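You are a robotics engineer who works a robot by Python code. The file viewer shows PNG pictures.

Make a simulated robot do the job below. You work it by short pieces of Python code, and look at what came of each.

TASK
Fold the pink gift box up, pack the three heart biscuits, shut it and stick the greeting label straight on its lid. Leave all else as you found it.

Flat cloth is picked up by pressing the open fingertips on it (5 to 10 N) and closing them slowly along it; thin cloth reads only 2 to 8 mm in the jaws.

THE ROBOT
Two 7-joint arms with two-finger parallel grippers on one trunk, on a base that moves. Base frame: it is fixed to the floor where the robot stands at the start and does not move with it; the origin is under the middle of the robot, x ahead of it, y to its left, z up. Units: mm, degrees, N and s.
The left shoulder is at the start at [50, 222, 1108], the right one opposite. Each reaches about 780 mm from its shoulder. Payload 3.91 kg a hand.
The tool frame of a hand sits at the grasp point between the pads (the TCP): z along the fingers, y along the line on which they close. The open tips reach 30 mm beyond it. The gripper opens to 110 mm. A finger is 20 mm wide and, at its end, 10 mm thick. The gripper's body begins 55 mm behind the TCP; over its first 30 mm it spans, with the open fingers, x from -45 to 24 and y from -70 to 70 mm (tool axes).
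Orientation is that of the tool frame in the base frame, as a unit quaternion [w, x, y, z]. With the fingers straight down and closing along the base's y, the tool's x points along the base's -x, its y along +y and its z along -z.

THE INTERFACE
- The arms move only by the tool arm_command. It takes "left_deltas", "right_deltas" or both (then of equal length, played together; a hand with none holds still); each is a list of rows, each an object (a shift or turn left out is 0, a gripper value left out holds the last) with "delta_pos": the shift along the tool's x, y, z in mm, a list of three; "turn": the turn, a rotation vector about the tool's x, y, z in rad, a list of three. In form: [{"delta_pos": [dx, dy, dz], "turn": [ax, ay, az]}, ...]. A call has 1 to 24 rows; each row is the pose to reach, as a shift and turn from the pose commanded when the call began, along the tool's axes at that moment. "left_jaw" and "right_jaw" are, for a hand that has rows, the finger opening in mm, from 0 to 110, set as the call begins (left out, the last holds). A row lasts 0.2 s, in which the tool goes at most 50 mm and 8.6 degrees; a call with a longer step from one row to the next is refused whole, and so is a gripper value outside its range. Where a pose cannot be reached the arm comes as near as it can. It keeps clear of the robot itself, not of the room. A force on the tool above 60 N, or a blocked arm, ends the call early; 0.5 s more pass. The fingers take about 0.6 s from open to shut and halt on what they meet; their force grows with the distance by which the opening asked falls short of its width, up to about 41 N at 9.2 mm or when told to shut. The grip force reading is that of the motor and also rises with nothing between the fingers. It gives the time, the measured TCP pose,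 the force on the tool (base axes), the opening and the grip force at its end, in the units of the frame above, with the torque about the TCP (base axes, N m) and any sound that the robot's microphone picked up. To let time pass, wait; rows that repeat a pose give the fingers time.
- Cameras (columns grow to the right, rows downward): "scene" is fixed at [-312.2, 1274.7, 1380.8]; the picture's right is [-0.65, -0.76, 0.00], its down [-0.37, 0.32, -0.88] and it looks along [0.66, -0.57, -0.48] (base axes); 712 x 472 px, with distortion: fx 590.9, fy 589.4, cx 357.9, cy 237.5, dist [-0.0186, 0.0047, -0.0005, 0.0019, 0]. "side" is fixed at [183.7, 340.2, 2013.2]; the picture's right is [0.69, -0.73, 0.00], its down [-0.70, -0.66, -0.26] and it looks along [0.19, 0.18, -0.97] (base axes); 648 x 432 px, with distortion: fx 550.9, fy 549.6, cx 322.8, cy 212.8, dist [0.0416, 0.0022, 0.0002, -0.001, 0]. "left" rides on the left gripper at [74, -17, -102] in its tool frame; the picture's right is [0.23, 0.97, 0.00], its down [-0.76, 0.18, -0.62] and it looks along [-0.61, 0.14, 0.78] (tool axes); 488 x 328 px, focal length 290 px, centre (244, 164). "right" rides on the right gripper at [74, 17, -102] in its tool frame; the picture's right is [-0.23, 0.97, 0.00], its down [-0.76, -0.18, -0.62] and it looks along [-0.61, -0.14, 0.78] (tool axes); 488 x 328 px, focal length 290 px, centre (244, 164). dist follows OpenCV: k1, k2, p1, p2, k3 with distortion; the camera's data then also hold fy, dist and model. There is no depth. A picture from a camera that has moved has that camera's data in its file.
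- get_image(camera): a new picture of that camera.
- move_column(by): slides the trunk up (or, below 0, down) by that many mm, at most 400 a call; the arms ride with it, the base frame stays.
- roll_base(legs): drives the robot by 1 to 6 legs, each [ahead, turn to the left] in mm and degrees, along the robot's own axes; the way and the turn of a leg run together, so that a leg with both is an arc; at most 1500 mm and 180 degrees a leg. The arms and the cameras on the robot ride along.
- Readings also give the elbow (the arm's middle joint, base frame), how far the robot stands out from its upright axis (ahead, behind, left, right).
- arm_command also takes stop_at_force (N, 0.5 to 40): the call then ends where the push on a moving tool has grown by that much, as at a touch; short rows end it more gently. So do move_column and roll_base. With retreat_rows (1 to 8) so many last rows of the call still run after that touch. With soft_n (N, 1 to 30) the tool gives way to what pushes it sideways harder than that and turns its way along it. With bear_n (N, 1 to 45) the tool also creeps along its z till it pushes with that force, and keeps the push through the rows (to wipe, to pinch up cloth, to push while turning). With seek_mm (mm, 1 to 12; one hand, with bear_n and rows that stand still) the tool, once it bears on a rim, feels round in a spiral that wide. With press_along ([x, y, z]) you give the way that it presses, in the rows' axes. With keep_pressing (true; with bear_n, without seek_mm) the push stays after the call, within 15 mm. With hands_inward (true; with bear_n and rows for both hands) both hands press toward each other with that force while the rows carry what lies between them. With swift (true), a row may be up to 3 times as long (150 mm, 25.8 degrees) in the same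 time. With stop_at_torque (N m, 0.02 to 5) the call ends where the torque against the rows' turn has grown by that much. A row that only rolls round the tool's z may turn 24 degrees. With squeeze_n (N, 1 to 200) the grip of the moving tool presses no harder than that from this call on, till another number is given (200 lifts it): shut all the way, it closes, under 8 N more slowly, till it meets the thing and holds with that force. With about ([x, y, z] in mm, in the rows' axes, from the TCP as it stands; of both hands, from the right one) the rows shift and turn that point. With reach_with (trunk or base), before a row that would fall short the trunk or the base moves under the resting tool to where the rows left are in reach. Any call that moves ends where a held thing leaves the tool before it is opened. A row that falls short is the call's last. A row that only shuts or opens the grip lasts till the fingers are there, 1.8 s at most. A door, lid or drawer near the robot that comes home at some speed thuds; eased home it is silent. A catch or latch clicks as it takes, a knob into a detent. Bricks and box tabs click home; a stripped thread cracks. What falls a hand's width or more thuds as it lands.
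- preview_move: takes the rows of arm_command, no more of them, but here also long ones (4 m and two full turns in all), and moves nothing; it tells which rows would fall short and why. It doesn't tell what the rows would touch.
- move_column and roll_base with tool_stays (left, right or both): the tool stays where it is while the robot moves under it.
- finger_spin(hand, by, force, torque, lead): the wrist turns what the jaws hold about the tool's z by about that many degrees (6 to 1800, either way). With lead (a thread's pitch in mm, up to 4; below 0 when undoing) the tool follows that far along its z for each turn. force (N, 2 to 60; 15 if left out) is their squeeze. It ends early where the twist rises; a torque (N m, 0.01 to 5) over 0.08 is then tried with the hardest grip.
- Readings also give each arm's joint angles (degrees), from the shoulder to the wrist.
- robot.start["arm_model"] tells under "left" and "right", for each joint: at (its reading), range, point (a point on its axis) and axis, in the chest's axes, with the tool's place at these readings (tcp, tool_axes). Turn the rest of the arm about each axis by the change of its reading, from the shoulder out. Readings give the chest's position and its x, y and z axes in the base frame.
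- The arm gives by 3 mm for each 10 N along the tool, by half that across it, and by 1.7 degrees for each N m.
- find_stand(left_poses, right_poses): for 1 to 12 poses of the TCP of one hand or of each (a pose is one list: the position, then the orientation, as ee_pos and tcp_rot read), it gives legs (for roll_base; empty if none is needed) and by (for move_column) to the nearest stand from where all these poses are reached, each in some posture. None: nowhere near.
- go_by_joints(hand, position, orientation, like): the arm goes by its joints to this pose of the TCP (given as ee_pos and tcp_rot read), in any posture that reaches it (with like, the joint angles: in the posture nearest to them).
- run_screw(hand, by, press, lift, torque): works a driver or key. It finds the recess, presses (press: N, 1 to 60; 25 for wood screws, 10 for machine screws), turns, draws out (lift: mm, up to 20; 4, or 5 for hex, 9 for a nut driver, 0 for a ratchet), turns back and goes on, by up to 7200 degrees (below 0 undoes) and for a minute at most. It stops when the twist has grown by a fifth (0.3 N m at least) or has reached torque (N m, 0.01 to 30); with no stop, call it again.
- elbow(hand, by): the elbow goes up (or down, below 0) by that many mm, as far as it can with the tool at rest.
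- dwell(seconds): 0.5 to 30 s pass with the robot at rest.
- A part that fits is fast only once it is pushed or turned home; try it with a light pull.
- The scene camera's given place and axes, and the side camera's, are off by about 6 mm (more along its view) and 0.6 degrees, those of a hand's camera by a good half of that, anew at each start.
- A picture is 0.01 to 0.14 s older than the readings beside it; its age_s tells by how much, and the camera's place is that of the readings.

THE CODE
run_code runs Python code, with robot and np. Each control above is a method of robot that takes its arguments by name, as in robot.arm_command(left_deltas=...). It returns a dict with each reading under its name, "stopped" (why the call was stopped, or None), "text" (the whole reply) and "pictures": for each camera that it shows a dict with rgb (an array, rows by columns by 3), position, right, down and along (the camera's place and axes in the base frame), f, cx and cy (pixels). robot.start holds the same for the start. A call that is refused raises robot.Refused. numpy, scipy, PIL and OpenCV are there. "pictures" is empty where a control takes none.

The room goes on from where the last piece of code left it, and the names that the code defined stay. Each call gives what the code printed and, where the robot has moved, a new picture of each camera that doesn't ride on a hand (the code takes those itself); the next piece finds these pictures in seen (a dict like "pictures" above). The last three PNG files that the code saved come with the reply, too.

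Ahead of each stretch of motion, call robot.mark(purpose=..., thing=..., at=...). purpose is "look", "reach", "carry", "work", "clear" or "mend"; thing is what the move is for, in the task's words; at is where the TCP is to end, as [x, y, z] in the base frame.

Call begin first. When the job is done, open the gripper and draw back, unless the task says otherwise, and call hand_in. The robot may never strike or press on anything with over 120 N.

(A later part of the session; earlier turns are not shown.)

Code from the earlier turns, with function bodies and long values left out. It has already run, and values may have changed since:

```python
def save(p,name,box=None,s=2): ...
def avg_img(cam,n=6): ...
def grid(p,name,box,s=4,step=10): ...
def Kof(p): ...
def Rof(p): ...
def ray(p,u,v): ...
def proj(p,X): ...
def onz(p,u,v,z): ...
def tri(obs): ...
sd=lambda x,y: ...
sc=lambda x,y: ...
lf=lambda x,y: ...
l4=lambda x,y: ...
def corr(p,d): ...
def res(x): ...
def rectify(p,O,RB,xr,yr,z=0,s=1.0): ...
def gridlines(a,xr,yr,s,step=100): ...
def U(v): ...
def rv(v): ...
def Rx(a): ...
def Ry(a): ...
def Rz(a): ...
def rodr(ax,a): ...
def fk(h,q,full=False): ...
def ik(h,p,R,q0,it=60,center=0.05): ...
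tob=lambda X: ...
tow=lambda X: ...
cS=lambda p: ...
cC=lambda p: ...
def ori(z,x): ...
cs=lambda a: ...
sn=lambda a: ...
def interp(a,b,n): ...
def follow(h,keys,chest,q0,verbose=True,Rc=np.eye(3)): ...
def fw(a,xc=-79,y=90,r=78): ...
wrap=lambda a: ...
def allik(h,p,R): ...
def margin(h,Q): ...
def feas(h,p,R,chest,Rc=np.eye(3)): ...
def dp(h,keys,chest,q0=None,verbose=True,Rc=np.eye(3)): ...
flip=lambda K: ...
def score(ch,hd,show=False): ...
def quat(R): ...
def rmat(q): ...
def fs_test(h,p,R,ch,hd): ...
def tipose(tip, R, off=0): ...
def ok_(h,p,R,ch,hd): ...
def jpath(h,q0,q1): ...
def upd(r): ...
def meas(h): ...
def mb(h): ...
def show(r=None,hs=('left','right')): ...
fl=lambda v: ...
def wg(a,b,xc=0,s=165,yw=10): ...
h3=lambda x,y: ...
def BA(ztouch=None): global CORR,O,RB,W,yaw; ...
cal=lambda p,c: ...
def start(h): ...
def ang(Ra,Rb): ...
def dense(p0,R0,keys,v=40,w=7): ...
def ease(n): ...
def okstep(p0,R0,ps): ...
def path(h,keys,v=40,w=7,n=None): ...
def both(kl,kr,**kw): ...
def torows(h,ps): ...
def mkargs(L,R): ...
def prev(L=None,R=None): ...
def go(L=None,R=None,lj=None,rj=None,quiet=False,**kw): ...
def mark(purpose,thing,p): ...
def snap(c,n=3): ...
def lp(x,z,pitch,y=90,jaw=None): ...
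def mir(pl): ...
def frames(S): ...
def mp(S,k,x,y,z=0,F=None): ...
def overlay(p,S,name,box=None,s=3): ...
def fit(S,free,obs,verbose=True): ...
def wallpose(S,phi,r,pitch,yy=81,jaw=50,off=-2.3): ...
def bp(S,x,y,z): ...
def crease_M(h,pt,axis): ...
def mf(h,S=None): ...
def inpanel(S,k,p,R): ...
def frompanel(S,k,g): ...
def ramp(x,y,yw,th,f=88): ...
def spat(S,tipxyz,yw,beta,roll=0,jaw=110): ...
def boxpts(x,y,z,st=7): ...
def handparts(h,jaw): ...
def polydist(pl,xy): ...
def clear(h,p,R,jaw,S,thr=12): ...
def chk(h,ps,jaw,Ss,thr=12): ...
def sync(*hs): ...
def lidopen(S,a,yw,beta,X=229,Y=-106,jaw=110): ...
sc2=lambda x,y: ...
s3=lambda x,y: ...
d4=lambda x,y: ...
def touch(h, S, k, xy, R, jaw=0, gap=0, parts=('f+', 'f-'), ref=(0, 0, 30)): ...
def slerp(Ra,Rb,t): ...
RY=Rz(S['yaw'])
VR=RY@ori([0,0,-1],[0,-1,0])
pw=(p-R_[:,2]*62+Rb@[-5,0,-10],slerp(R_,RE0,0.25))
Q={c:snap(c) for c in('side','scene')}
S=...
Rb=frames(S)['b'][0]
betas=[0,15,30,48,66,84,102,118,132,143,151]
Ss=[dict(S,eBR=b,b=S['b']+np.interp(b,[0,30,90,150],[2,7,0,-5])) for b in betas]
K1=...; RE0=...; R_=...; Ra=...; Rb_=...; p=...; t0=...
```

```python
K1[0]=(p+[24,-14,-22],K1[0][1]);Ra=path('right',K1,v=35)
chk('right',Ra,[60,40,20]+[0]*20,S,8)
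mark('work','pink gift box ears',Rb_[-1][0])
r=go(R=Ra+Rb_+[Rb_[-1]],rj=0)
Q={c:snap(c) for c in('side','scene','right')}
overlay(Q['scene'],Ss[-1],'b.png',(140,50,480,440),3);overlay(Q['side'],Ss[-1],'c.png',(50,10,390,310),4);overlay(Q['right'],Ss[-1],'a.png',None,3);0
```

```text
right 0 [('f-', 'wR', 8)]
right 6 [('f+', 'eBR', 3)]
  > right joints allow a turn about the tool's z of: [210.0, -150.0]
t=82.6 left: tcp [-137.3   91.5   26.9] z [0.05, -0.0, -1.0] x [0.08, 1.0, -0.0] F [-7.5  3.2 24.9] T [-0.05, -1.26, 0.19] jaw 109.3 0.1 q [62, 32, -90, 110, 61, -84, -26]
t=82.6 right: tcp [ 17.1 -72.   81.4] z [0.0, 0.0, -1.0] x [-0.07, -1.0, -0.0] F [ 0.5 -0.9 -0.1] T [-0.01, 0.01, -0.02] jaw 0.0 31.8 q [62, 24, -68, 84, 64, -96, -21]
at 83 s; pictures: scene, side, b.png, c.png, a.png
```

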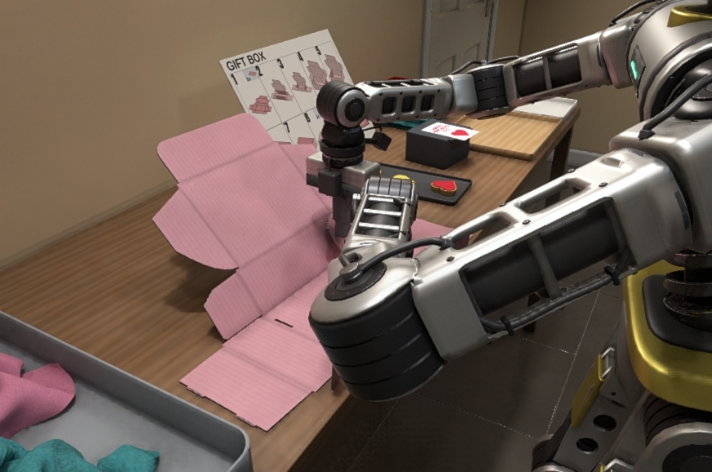

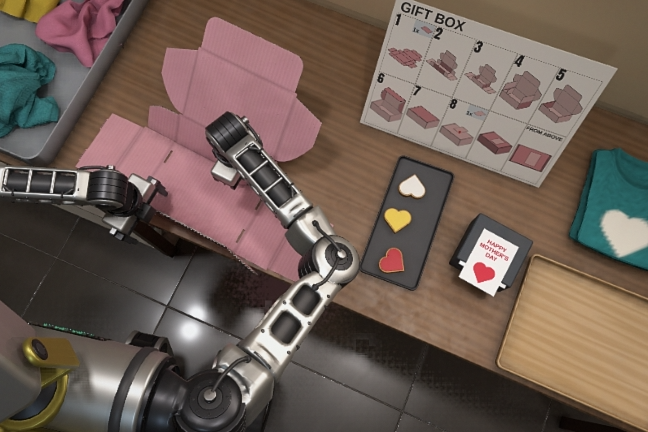

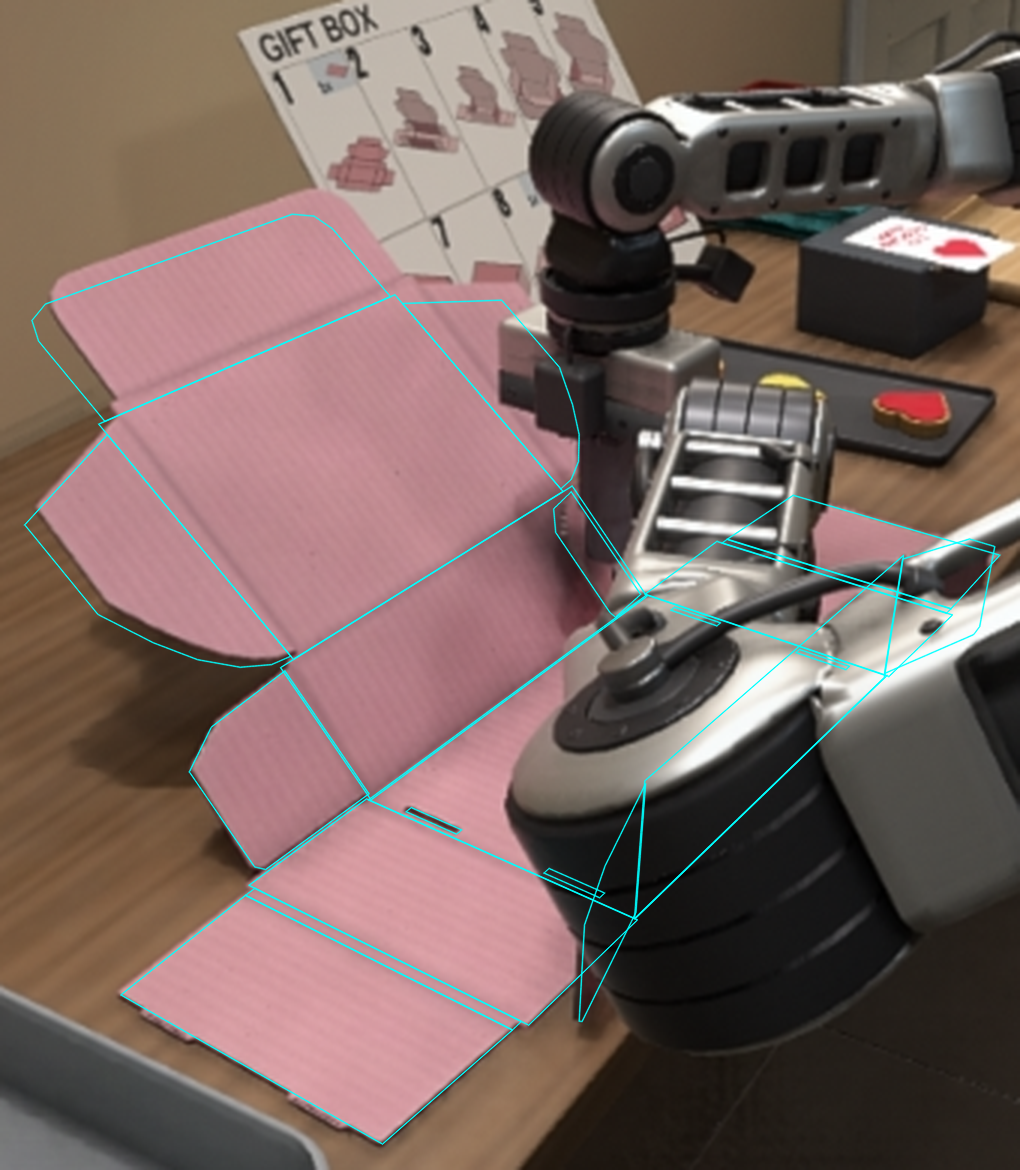

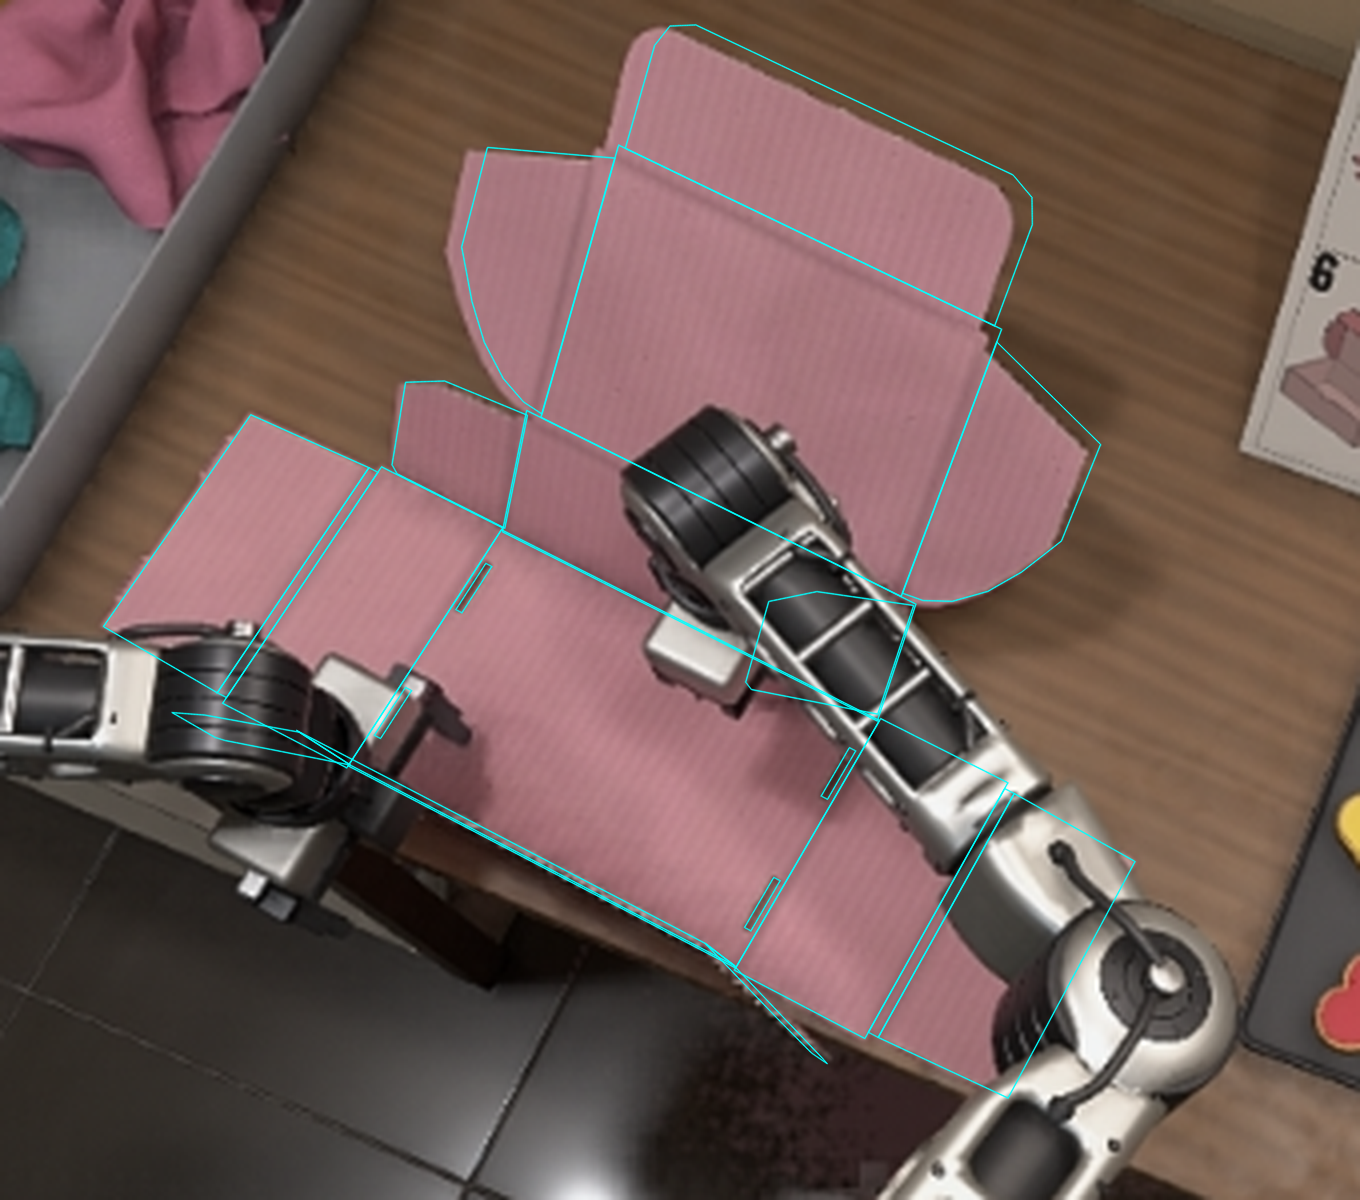

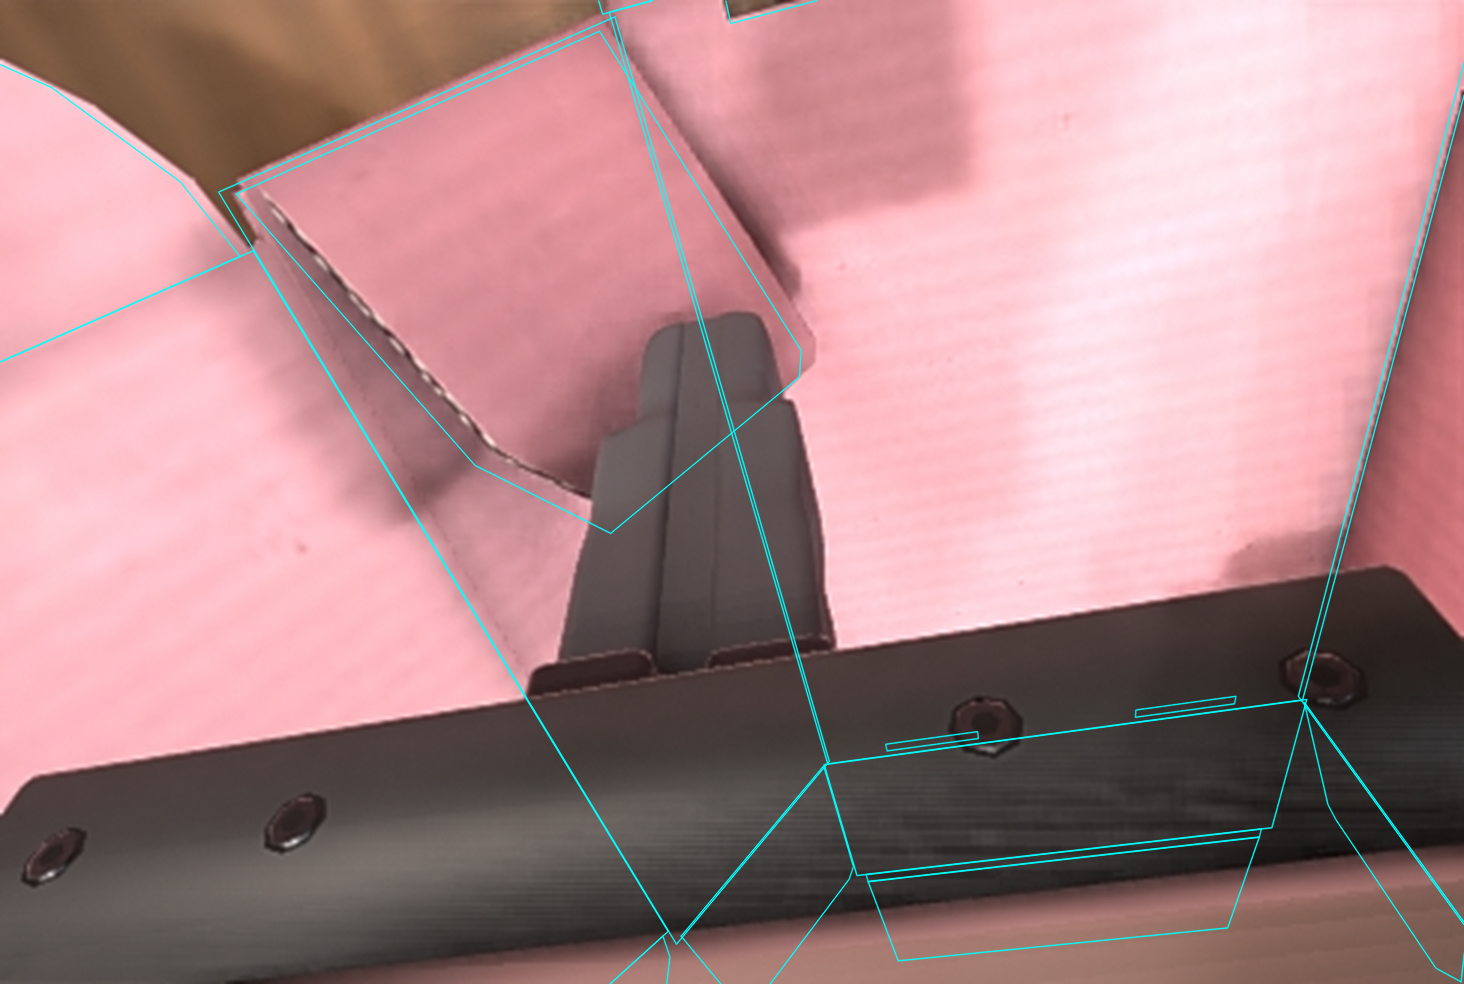

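```python
S2=fit(dict(S,eBR=146),['eBR'],[(Q['right'],'eBR',(151,-172,-1),h3(497,450)),(Q['right'],'eBR',(84,-194,-1),h3(815,352))])
S['eBR']=85
tp=lambda x,y,z,R=None:(bp(S,x,y,z)-30*(VR if R is None else R)[:,2],VR if R is None else R)
t0=touch('right',S,'eFR',(-79-24,-180),VR,gap=7)
Ra=path('right',[tp(25,-85,52),tp(-10,-125,45),tp(-50,-195,32),tp(-92,-224,26),tp(-124,-203,24),t0],v=42)
betas=[-10,8,26,46,66,86,104,121,135,145,152]
Ss=[dict(S,eFR=b,f=86+np.interp(b,[-10,20,90,150],[1,4,2,-2])) for b in betas]
Rb_=[touch('right',s_,'eFR',(-79-24,-178),VR) for s_ in Ss]
chk('right',Ra[1:],0,S,7);print('--')
for i,(pp,RR) in enumerate(Rb_):
    o=[c for c in clear('right',pp,RR,0,Ss[i],12) if c[1]!='eFR' or c[0][0]!='f']
    print(i,RY.T@(pp+30*RR[:,2]-bp(S,0,0,0)),o)
print(len(Ra),okstep(*Ra[-1],Rb_));prev(R=Ra+Rb_)
```

```text
{'eBR': 151.1} res [6.6 2.3]
right 6 [('f-', 'eFR', 2)]
--
0 [-110.5 -173.6   21.4] []
1 [ -90.4 -180.1   22.8] []
2 [ -71.5 -180.8   23. ] []
3 [ -51.3 -174.4   23.4] []
4 [ -33.5 -159.1   24.1] []
5 [ -22.8 -136.2   24.9] []
6 [ -20.6 -119.8   26. ] []
7 [ -22.4 -104.6   27.1] []
8 [-27.7 -91.6  27.6] []
9 [-33.8 -82.7  27.6] []
10 [-39.1 -77.   27.3] []
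9 True
PREVIEW 0 20 every row is in reach
at 83 s; pictures: scene, side
```

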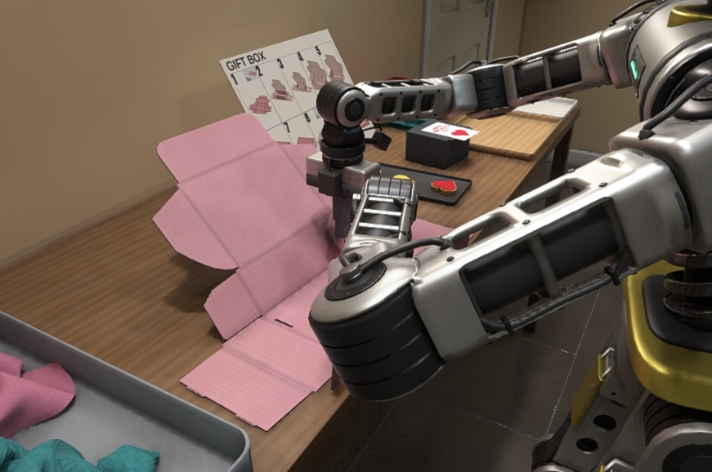

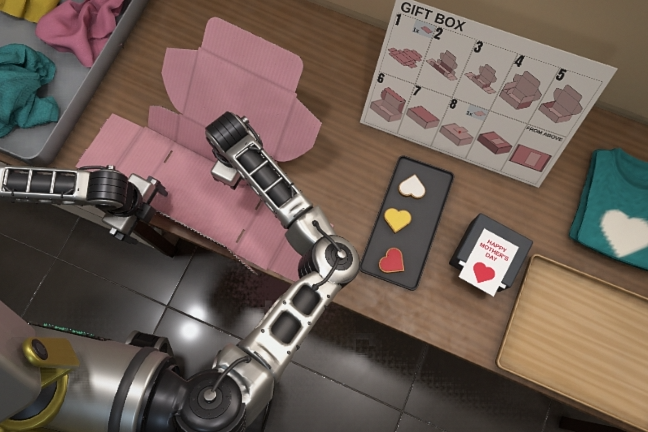

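```python
Ra=path('right',[tp(25,-85,52),tp(-10,-128,45),tp(-52,-203,32),tp(-98,-230,26),tp(-132,-206,24),t0],v=42)
chk('right',Ra[1:],0,S,7)
mark('reach','pink gift box ears',t0[0])
r=go(R=Ra)
Q={c:snap(c) for c in('side','scene','right')}
overlay(Q['scene'],S,'b.png',(240,150,480,400),5);overlay(Q['side'],S,'c.png',(150,110,350,310),6);overlay(Q['right'],S,'a.png',None,3);0
```

```text
> right joints allow a turn about the tool's z of: [180.0, -190.0]
t=85.2 left: tcp [-137.1   91.6   26.9] z [0.05, -0.0, -1.0] x [0.08, 1.0, -0.0] F [-6.1  4.2 26.4] T [-0.08, -1.26, 0.16] jaw 109.3 0.0 q [62, 32, -90, 110, 61, -84, -26]
t=85.2 right: tcp [-184.3 -154.    52.4] z [0.01, 0.0, -1.0] x [-0.07, -1.0, -0.0] F [-0.7  0.6 -0.4] T [-0.0, -0.01, -0.02] jaw 0.0 31.5 q [43, 47, -73, 134, 54, -97, 4]
at 85 s; pictures: scene, side, b.png, c.png, a.png
```

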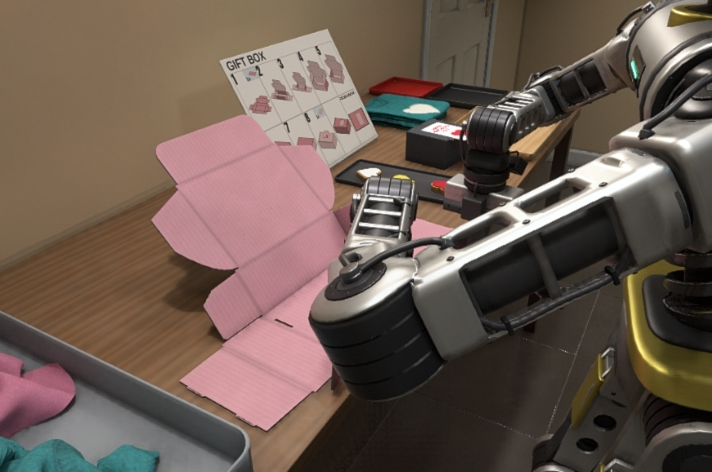

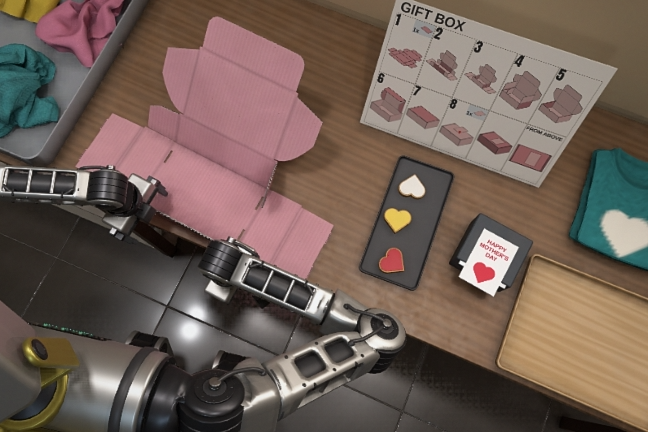

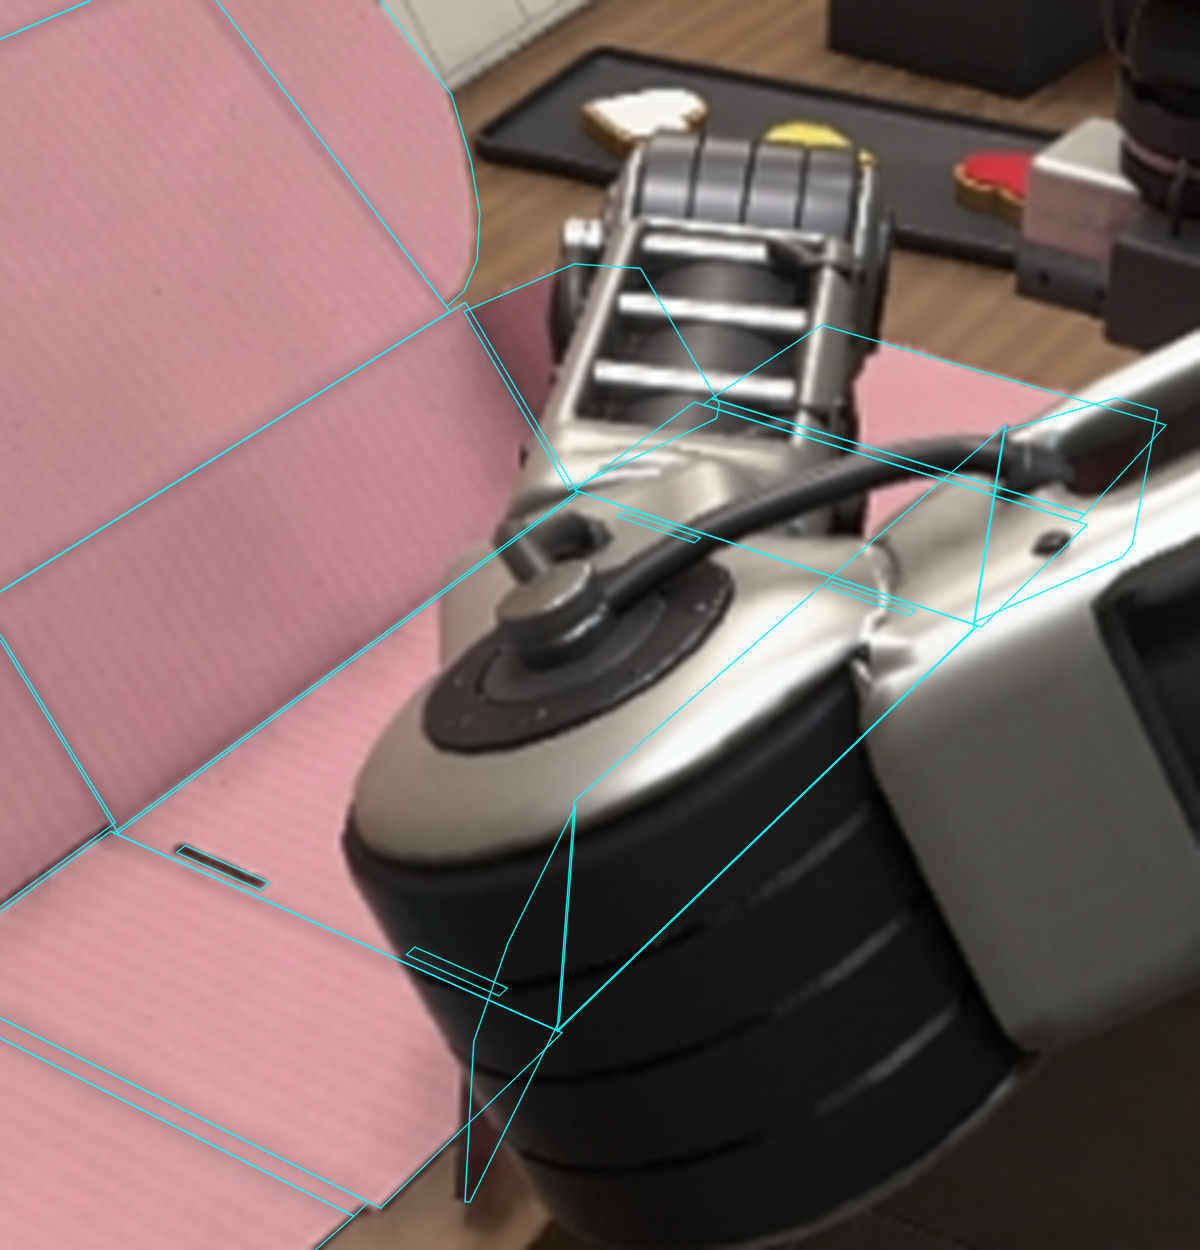

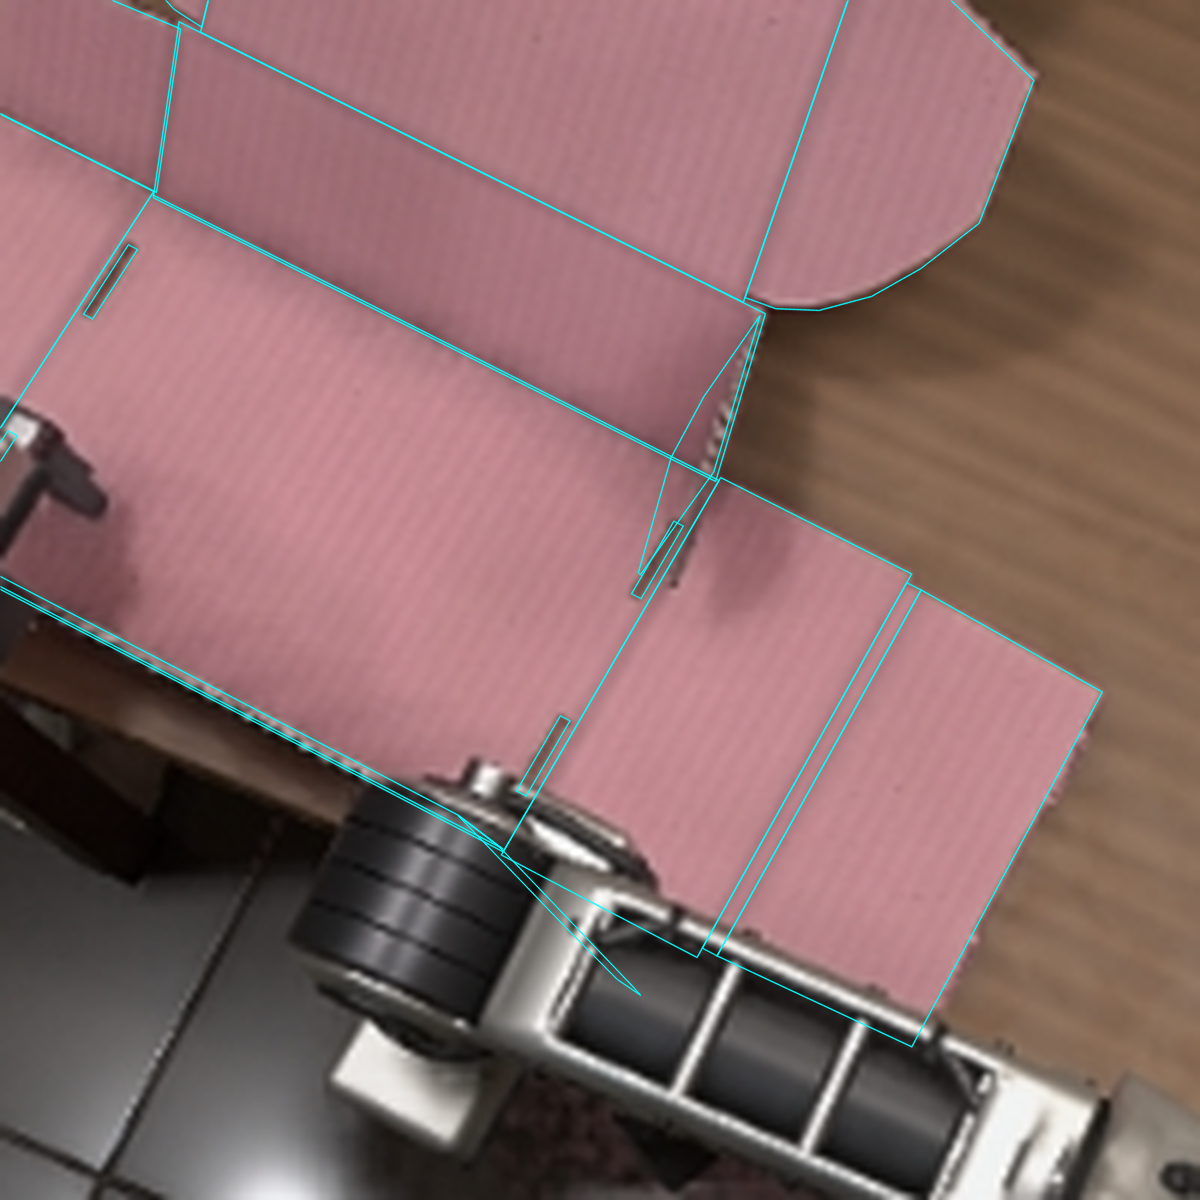

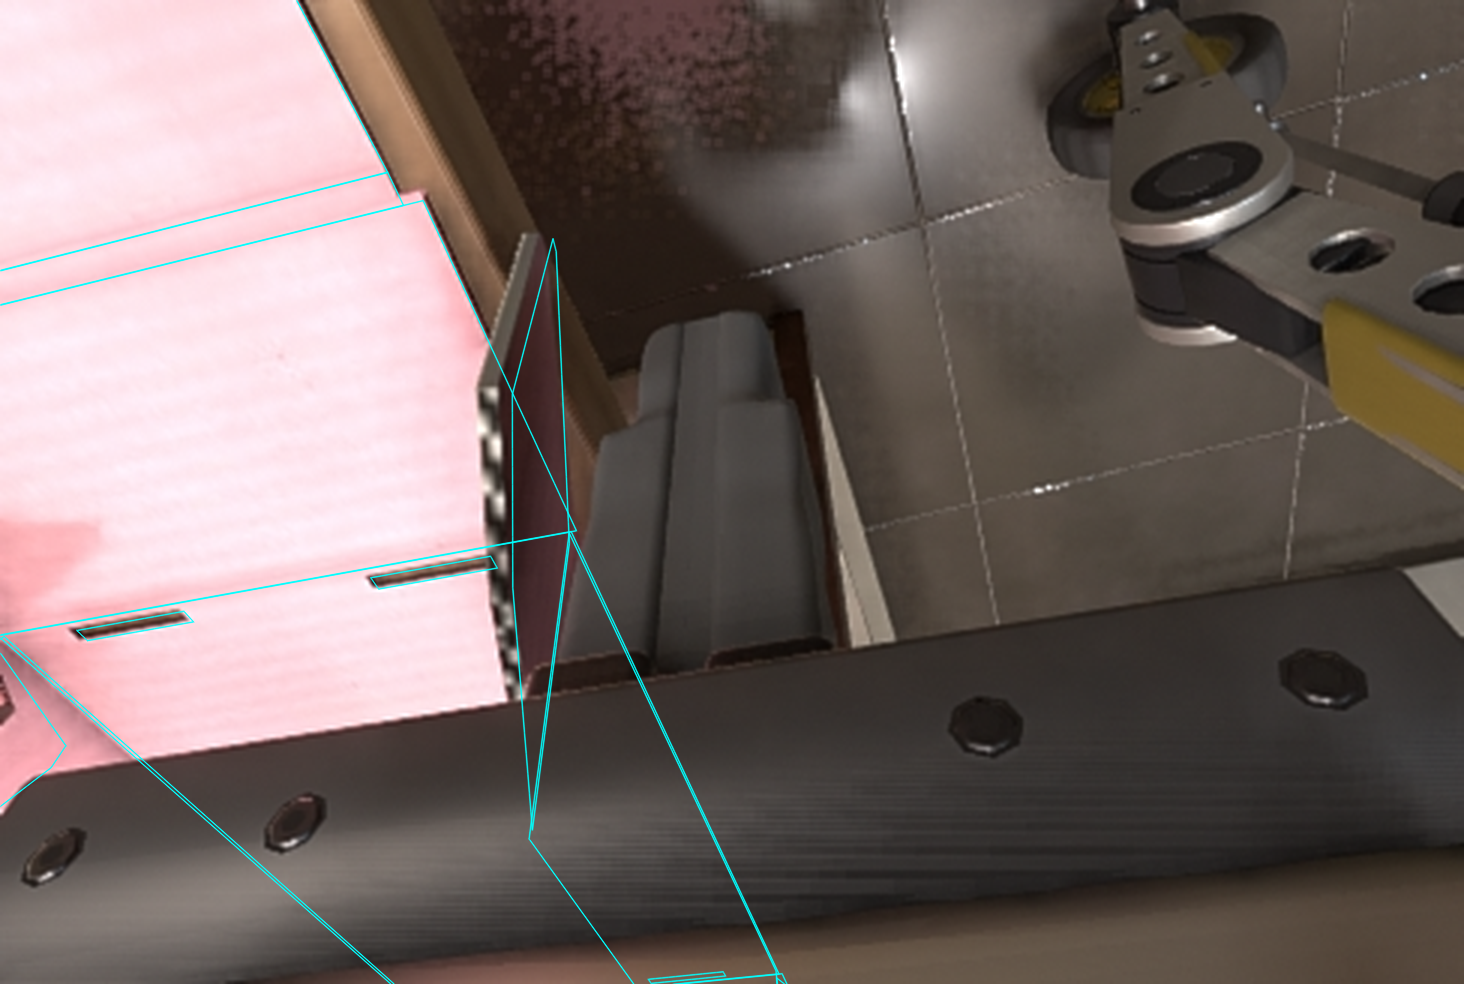

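```python
S=fit(dict(S,eBR=75),['eBR'],[(Q['side'],'eBR',(84,-194,-1),(150+673/6-.5,110+585/6-.5))])
betas=[-10,8,26,46,66,86,104,121,137,150,160,167,169]
Ss=[dict(S,eFR=b,f=86+np.interp(b,[-10,20,90,150],[1,4,2,-2])) for b in betas]
Rb_=[touch('right',s_,'eFR',(-79-22,-178),VR) for s_ in Ss]
print(clear('right',*Rb_[-1],0,Ss[-1],14))
mark('work','pink gift box ears',Rb_[-1][0])
r=go(R=Rb_)
Q={c:snap(c) for c in('side','right')}
overlay(Q['right'],Ss[-1],'a.png',None,3);0
```

```text
{'eBR': 75.8} res [0.5]
[('f+', 'f', 12), ('f+', 'eFR', 0)]
  > right joints allow a turn about the tool's z of: [180.0, -180.0]
t=88.3 left: tcp [-130.7   97.    26.2] z [0.06, 0.01, -1.0] x [0.06, 1.0, 0.01] F [ 2.9  8.6 24. ] T [0.04, -1.48, 0.62] jaw 110.1 0.1 q [62, 32, -89, 110, 60, -84, -26]
t=88.3 right: tcp [-105.9  -58.8   56.1] z [0.0, 0.0, -1.0] x [-0.07, -1.0, 0.0] F [ 0.9 -0.4  0. ] T [0.01, -0.03, -0.01] jaw 0.0 31.8 q [53, 27, -73, 109, 58, -99, -1]
at 88 s; pictures: scene, side, a.png
```

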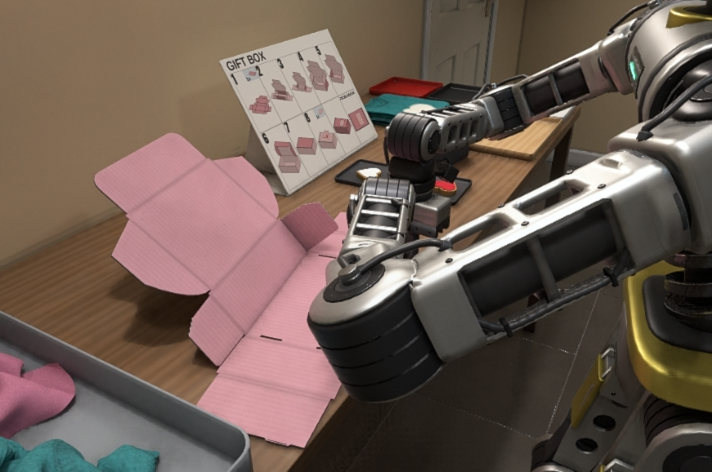

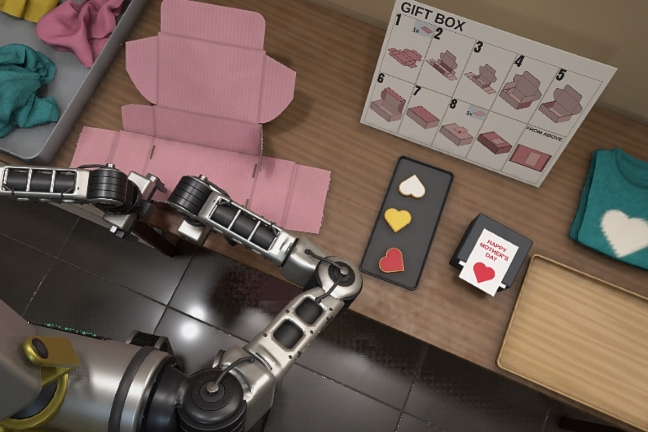

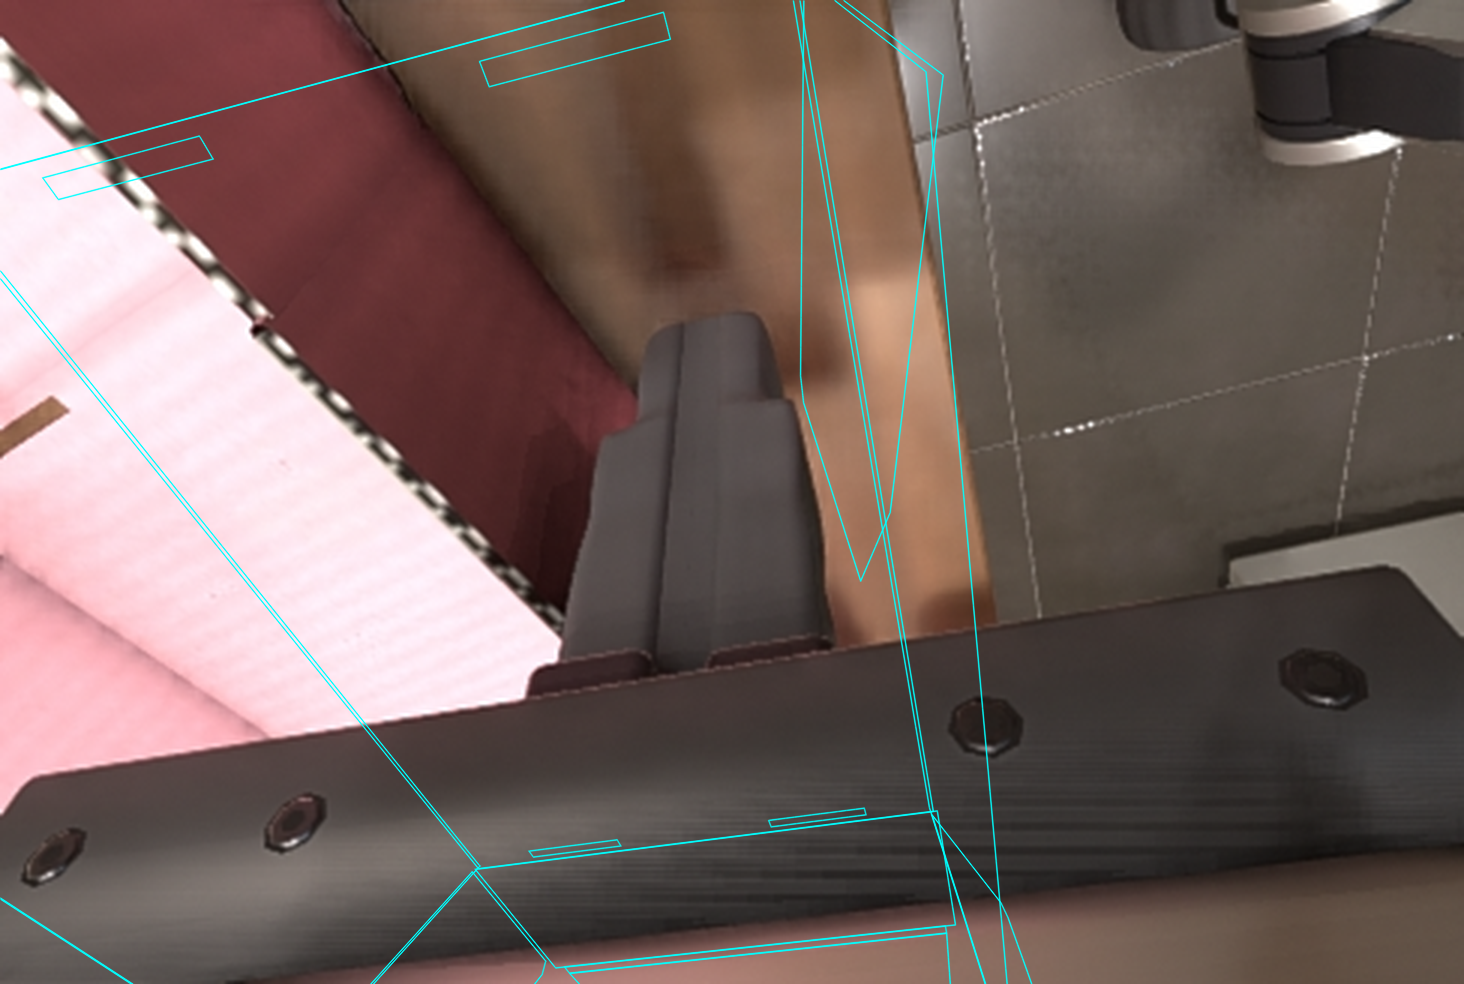

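```python
Q={c:snap(c) for c in('side','scene','right','left')}
save(Q['side'],'a.png',(40,0,360,280),5);save(Q['scene'],'b.png',(80,110,460,472),4);save(Q['left'],'c.png',None,3)
```

```text
at 88 s; pictures: a.png, b.png, c.png
```

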